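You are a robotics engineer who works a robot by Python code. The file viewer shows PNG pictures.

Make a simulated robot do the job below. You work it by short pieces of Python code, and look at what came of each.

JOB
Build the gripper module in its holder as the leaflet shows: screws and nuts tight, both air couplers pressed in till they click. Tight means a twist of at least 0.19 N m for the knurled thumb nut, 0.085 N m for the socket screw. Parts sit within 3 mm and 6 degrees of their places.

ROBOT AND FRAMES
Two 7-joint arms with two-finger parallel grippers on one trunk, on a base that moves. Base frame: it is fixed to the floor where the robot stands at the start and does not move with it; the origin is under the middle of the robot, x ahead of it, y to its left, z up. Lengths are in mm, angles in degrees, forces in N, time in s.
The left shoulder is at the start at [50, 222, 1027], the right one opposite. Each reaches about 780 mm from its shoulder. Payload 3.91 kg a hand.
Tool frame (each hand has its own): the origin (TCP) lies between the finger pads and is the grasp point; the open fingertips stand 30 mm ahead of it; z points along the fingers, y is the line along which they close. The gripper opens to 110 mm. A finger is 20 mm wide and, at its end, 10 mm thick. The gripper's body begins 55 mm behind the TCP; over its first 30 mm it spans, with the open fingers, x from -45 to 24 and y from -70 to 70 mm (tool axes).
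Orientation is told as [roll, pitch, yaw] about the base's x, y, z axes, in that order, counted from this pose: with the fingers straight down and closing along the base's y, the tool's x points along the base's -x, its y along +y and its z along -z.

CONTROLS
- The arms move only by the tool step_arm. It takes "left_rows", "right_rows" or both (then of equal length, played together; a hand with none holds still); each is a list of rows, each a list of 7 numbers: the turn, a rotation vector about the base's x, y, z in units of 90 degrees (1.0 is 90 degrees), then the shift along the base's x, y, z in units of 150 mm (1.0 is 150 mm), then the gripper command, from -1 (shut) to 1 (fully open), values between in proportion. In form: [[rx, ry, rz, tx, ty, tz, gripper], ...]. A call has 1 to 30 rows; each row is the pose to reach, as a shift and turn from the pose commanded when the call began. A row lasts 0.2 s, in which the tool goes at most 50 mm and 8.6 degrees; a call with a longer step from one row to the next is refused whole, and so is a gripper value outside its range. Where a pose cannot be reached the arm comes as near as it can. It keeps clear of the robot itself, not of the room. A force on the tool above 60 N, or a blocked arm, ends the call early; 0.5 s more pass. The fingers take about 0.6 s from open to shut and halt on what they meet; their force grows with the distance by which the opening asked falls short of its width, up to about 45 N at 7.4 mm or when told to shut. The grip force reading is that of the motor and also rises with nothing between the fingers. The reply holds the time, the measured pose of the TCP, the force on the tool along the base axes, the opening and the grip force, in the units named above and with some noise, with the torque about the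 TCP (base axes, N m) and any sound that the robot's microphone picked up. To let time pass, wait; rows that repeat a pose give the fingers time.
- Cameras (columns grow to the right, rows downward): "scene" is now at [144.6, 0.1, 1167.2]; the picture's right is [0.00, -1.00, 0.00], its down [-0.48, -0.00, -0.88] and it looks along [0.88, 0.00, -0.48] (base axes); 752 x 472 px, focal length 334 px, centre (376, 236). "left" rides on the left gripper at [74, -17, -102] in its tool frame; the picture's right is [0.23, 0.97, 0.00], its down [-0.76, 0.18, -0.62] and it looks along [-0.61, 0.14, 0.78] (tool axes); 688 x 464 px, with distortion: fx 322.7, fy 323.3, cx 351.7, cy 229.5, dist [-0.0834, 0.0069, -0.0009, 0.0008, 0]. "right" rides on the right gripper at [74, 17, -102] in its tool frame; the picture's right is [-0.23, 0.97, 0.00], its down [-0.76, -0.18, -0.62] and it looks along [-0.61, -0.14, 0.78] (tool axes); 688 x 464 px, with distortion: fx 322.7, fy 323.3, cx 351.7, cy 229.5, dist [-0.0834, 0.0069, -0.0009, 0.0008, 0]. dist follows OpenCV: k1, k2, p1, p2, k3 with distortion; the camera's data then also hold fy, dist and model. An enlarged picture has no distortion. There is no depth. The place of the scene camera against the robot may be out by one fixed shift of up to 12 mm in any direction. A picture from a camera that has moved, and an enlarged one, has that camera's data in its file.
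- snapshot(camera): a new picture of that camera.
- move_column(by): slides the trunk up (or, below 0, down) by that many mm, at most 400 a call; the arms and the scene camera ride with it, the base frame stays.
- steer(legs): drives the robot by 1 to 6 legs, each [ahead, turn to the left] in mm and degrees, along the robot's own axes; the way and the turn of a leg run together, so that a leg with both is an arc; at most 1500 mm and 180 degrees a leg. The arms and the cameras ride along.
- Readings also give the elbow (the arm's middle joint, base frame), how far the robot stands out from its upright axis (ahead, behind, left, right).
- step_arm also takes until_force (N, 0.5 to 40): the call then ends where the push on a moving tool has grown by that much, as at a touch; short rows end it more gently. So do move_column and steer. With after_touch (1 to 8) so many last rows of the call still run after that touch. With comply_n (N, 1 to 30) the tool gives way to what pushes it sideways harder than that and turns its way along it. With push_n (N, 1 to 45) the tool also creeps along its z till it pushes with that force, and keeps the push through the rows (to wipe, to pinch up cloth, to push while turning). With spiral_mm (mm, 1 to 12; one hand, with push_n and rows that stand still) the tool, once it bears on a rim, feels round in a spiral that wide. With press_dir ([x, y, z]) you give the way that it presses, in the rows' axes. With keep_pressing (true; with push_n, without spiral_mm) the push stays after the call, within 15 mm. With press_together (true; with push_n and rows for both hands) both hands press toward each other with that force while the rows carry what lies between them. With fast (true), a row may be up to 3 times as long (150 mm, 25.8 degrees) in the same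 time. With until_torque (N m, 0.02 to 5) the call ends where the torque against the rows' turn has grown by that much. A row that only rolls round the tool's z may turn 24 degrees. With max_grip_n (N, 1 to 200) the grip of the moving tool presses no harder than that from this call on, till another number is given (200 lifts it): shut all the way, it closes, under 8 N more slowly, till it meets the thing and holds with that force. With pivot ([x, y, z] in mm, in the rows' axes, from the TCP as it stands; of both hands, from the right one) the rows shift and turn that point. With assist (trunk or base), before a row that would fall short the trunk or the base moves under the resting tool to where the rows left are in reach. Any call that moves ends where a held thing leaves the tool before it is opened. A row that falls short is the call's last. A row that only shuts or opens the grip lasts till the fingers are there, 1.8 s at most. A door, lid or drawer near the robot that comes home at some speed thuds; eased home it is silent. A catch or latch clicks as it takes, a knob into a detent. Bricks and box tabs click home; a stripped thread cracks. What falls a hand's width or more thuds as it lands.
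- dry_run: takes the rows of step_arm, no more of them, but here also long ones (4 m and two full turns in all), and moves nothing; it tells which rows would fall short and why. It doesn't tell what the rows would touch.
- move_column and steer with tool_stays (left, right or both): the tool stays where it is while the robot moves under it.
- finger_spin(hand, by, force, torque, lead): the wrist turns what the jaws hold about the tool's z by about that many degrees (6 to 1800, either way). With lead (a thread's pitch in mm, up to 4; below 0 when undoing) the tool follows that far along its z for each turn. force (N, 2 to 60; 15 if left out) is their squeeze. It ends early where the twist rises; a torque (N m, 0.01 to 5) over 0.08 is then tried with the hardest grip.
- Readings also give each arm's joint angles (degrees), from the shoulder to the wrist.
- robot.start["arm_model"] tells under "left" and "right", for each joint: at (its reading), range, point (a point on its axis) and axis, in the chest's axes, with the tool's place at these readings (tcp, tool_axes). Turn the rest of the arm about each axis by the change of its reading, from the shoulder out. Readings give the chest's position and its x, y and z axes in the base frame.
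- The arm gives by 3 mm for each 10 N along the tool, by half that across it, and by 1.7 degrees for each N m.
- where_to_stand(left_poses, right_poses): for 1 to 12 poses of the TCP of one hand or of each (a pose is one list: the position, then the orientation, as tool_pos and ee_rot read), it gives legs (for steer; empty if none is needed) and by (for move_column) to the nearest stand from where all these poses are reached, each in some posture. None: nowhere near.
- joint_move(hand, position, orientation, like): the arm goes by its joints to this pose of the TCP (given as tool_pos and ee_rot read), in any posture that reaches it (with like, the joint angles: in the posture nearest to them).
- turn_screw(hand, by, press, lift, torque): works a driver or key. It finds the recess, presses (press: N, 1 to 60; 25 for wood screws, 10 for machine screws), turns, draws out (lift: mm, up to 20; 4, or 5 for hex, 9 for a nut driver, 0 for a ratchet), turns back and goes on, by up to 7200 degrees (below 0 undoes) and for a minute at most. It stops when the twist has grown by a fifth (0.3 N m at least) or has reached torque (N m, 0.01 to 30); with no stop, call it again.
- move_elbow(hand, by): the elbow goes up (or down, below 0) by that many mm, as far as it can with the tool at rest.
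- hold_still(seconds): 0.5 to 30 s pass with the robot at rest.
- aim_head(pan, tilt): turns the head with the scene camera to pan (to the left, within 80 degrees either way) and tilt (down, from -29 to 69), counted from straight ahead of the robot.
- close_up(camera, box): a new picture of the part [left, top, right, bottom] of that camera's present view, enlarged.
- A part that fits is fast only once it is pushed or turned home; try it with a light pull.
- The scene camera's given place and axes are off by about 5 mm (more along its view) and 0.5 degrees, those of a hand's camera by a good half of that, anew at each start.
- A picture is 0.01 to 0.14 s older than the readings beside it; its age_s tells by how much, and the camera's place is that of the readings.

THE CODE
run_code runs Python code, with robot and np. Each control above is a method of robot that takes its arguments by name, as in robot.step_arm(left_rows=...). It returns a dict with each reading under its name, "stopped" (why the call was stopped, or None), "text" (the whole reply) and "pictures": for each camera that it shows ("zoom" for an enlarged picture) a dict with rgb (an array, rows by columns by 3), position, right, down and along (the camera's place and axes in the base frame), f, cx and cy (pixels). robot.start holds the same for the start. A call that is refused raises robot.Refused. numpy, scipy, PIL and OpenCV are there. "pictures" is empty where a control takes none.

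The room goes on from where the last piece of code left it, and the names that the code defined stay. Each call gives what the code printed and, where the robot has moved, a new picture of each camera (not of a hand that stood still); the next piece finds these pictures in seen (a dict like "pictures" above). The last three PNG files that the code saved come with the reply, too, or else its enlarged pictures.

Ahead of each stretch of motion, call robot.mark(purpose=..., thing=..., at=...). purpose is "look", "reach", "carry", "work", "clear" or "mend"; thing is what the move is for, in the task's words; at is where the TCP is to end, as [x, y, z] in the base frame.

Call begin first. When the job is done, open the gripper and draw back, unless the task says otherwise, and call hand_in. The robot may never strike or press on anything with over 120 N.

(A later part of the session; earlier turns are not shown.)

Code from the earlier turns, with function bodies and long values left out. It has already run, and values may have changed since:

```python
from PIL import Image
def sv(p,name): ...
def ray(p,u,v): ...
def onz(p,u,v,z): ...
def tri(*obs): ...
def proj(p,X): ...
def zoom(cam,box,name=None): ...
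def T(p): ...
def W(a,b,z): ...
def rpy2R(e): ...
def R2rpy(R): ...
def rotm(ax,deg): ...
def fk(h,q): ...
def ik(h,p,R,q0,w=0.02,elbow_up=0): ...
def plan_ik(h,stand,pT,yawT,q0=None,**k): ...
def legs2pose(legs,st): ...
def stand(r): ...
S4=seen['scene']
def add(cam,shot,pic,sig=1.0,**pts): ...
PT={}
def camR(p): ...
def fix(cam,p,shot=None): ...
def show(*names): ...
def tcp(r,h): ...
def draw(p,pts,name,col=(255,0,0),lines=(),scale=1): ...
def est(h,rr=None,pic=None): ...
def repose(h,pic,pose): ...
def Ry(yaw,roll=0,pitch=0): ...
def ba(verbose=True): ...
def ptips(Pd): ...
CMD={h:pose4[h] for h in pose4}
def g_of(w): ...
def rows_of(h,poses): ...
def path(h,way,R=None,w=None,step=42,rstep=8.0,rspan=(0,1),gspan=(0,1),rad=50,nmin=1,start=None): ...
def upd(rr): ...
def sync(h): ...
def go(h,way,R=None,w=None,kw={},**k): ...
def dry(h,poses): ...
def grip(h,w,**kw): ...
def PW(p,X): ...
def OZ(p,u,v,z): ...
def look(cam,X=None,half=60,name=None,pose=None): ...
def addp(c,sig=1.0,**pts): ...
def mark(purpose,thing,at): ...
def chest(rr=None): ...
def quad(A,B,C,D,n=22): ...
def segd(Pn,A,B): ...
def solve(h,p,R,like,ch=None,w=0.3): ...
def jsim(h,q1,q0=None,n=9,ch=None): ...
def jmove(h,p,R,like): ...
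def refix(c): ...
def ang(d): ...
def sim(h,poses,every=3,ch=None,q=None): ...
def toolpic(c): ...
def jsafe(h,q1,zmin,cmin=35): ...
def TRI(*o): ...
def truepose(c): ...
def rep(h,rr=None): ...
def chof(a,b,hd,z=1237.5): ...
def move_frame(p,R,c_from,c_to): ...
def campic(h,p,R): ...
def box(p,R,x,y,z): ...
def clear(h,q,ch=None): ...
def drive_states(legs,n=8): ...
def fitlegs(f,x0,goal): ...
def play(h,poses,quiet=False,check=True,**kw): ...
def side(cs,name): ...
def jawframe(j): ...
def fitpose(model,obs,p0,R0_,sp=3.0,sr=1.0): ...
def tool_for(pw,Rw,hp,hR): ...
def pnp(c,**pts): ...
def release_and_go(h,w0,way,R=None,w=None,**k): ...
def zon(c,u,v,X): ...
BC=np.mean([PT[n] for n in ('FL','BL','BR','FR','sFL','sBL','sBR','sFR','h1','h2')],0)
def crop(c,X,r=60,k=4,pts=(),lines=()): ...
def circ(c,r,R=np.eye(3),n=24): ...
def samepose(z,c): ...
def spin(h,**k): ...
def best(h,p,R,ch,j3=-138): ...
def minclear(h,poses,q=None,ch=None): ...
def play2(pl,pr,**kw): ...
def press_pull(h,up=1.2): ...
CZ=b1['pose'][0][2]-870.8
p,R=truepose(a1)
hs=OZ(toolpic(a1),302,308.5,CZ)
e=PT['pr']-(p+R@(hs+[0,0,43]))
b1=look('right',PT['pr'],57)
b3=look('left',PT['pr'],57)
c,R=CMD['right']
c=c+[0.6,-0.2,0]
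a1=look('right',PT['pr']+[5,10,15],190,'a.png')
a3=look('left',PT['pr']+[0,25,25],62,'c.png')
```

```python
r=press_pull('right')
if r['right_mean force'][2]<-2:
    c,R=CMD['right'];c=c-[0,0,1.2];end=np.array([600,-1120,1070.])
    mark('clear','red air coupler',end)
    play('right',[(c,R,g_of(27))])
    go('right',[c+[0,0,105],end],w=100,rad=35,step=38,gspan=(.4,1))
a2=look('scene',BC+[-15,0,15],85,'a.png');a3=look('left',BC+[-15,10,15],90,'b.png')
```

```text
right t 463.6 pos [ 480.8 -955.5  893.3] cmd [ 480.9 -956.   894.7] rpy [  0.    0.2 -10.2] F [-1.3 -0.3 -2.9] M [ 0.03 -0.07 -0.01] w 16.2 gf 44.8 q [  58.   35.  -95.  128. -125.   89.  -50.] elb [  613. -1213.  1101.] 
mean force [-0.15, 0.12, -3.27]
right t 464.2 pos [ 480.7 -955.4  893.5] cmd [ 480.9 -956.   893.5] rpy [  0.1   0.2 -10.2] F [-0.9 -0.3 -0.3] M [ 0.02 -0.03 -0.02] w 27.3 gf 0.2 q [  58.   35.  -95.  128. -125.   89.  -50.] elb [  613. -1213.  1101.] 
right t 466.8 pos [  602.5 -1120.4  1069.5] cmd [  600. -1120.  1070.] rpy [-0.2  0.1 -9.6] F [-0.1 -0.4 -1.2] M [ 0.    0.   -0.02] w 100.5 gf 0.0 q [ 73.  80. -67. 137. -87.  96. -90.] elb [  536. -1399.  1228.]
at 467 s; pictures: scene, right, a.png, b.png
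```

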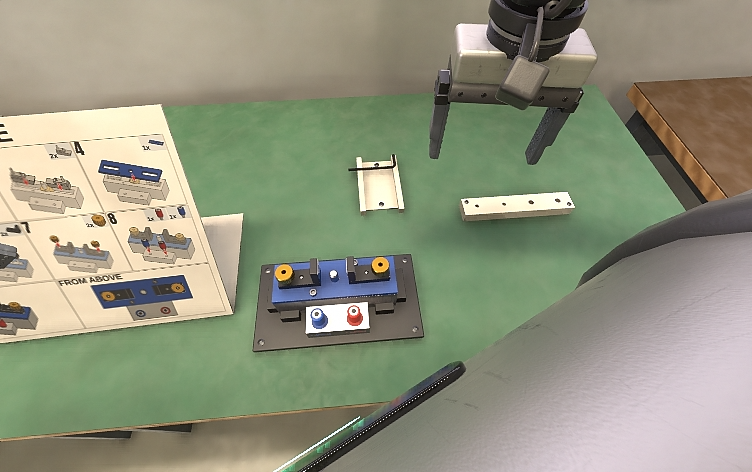

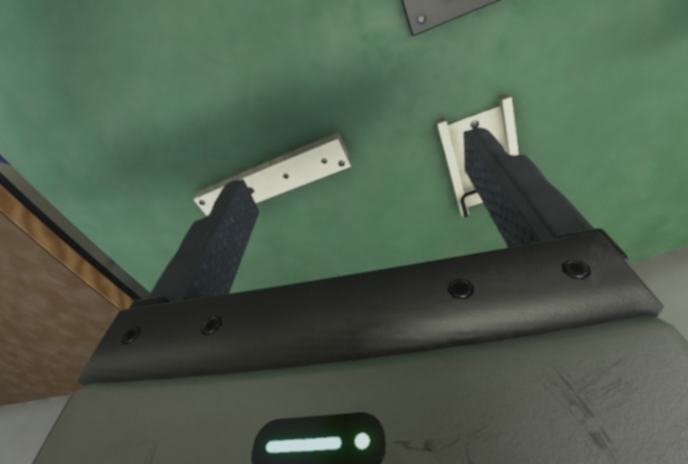

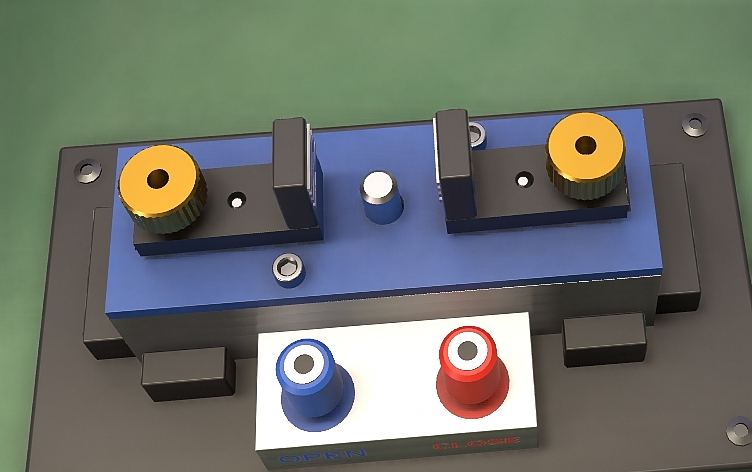

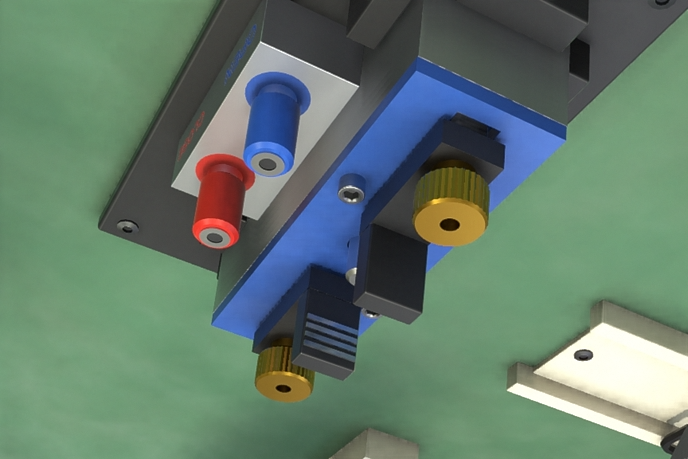

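```python
a2=pnp(a2,sc1=(288,267),rod=(378,184.5),vFL=(104,312),vFR=(663,267),vBL=(118,149),vBR=(642,109))
a3=pnp(a3,sc1=(350.5,194),vFL=(415,69),vBL=(566,141),vFR=(211,324))
for n,u,v,nom in [('nutL',(157.5,179),(449.5,225),BC+[0,66.9,38.4]),('nutR',(585,145.5),(283.5,388.5),BC+[0,-66.9,38.4]),('fingerL',(289,151),(386,307),BC+[0,26,47.8]),('fingerR',(453.5,143),(323,363),BC+[0,-26,47.8]),('blue',(303.5,363.5),(267.5,164.5),PT['pb']+[0,0,31]),('red',(467.5,351),(215,238),PT['pr']+[0,0,31])]:
    x,e=TRI((a2,*u),(a3,*v));print(n,(x-nom).round(1),e)
print('finger yaw',ang(OZ(a2,323,228,892.5)-OZ(a2,133,243,892.5)),ang(OZ(a2,628,205,892.5)-OZ(a2,446,221,892.5)))
s=samepose(look('scene'),a2);print('leaflet corner',OZ(s,160,103,1094),OZ(s,233,312,822),'key tip',OZ(s,349,169,835),PT['k0'])
l=samepose(look('left'),a3);print(TRI((s,160,103),(l,553,290)),OZ(fix('scene',S4,4),250,164,1094),OZ(fix('scene',S4,4),329,339,822))
```

```text
pnp scene rms 1.21 [-0.77  0.29  0.33  0.04 -0.11  0.06]
  pnp left rms 1.34 [ 0.45 -0.66  0.32  0.1   0.02 -0.  ]
nutL [-0.7 -1.1  0.7] [0.1, 0.1]
nutR [-0.4  1.7  0.5] [0.1, 0.1]
fingerL [ 0.1 -1.5  0.3] [0.5, 0.5]
fingerR [-0.6  1.  -1.1] [0.3, 0.3]
blue [-0.1  0.3  0.5] [0.1, 0.1]
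red [-0.1  0.3  0.3] [0.3, 0.3]
finger yaw -90.0 -89.45
leaflet corner [ 653.825 -768.851 1094.   ] [ 518.811 -767.169  822.   ] key tip [ 788.466 -958.603  835.   ] [ 785.413 -958.907  835.21 ]
(array([ 662.1, -763.8, 1085.4]), [2.5, 2.5]) [ 648.635 -758.058 1094.   ] [ 518.207 -769.083  822.   ]
at 467 s; pictures: none, as the robot has not moved
```

Request:
hand_in()

```text
Handed in.
```

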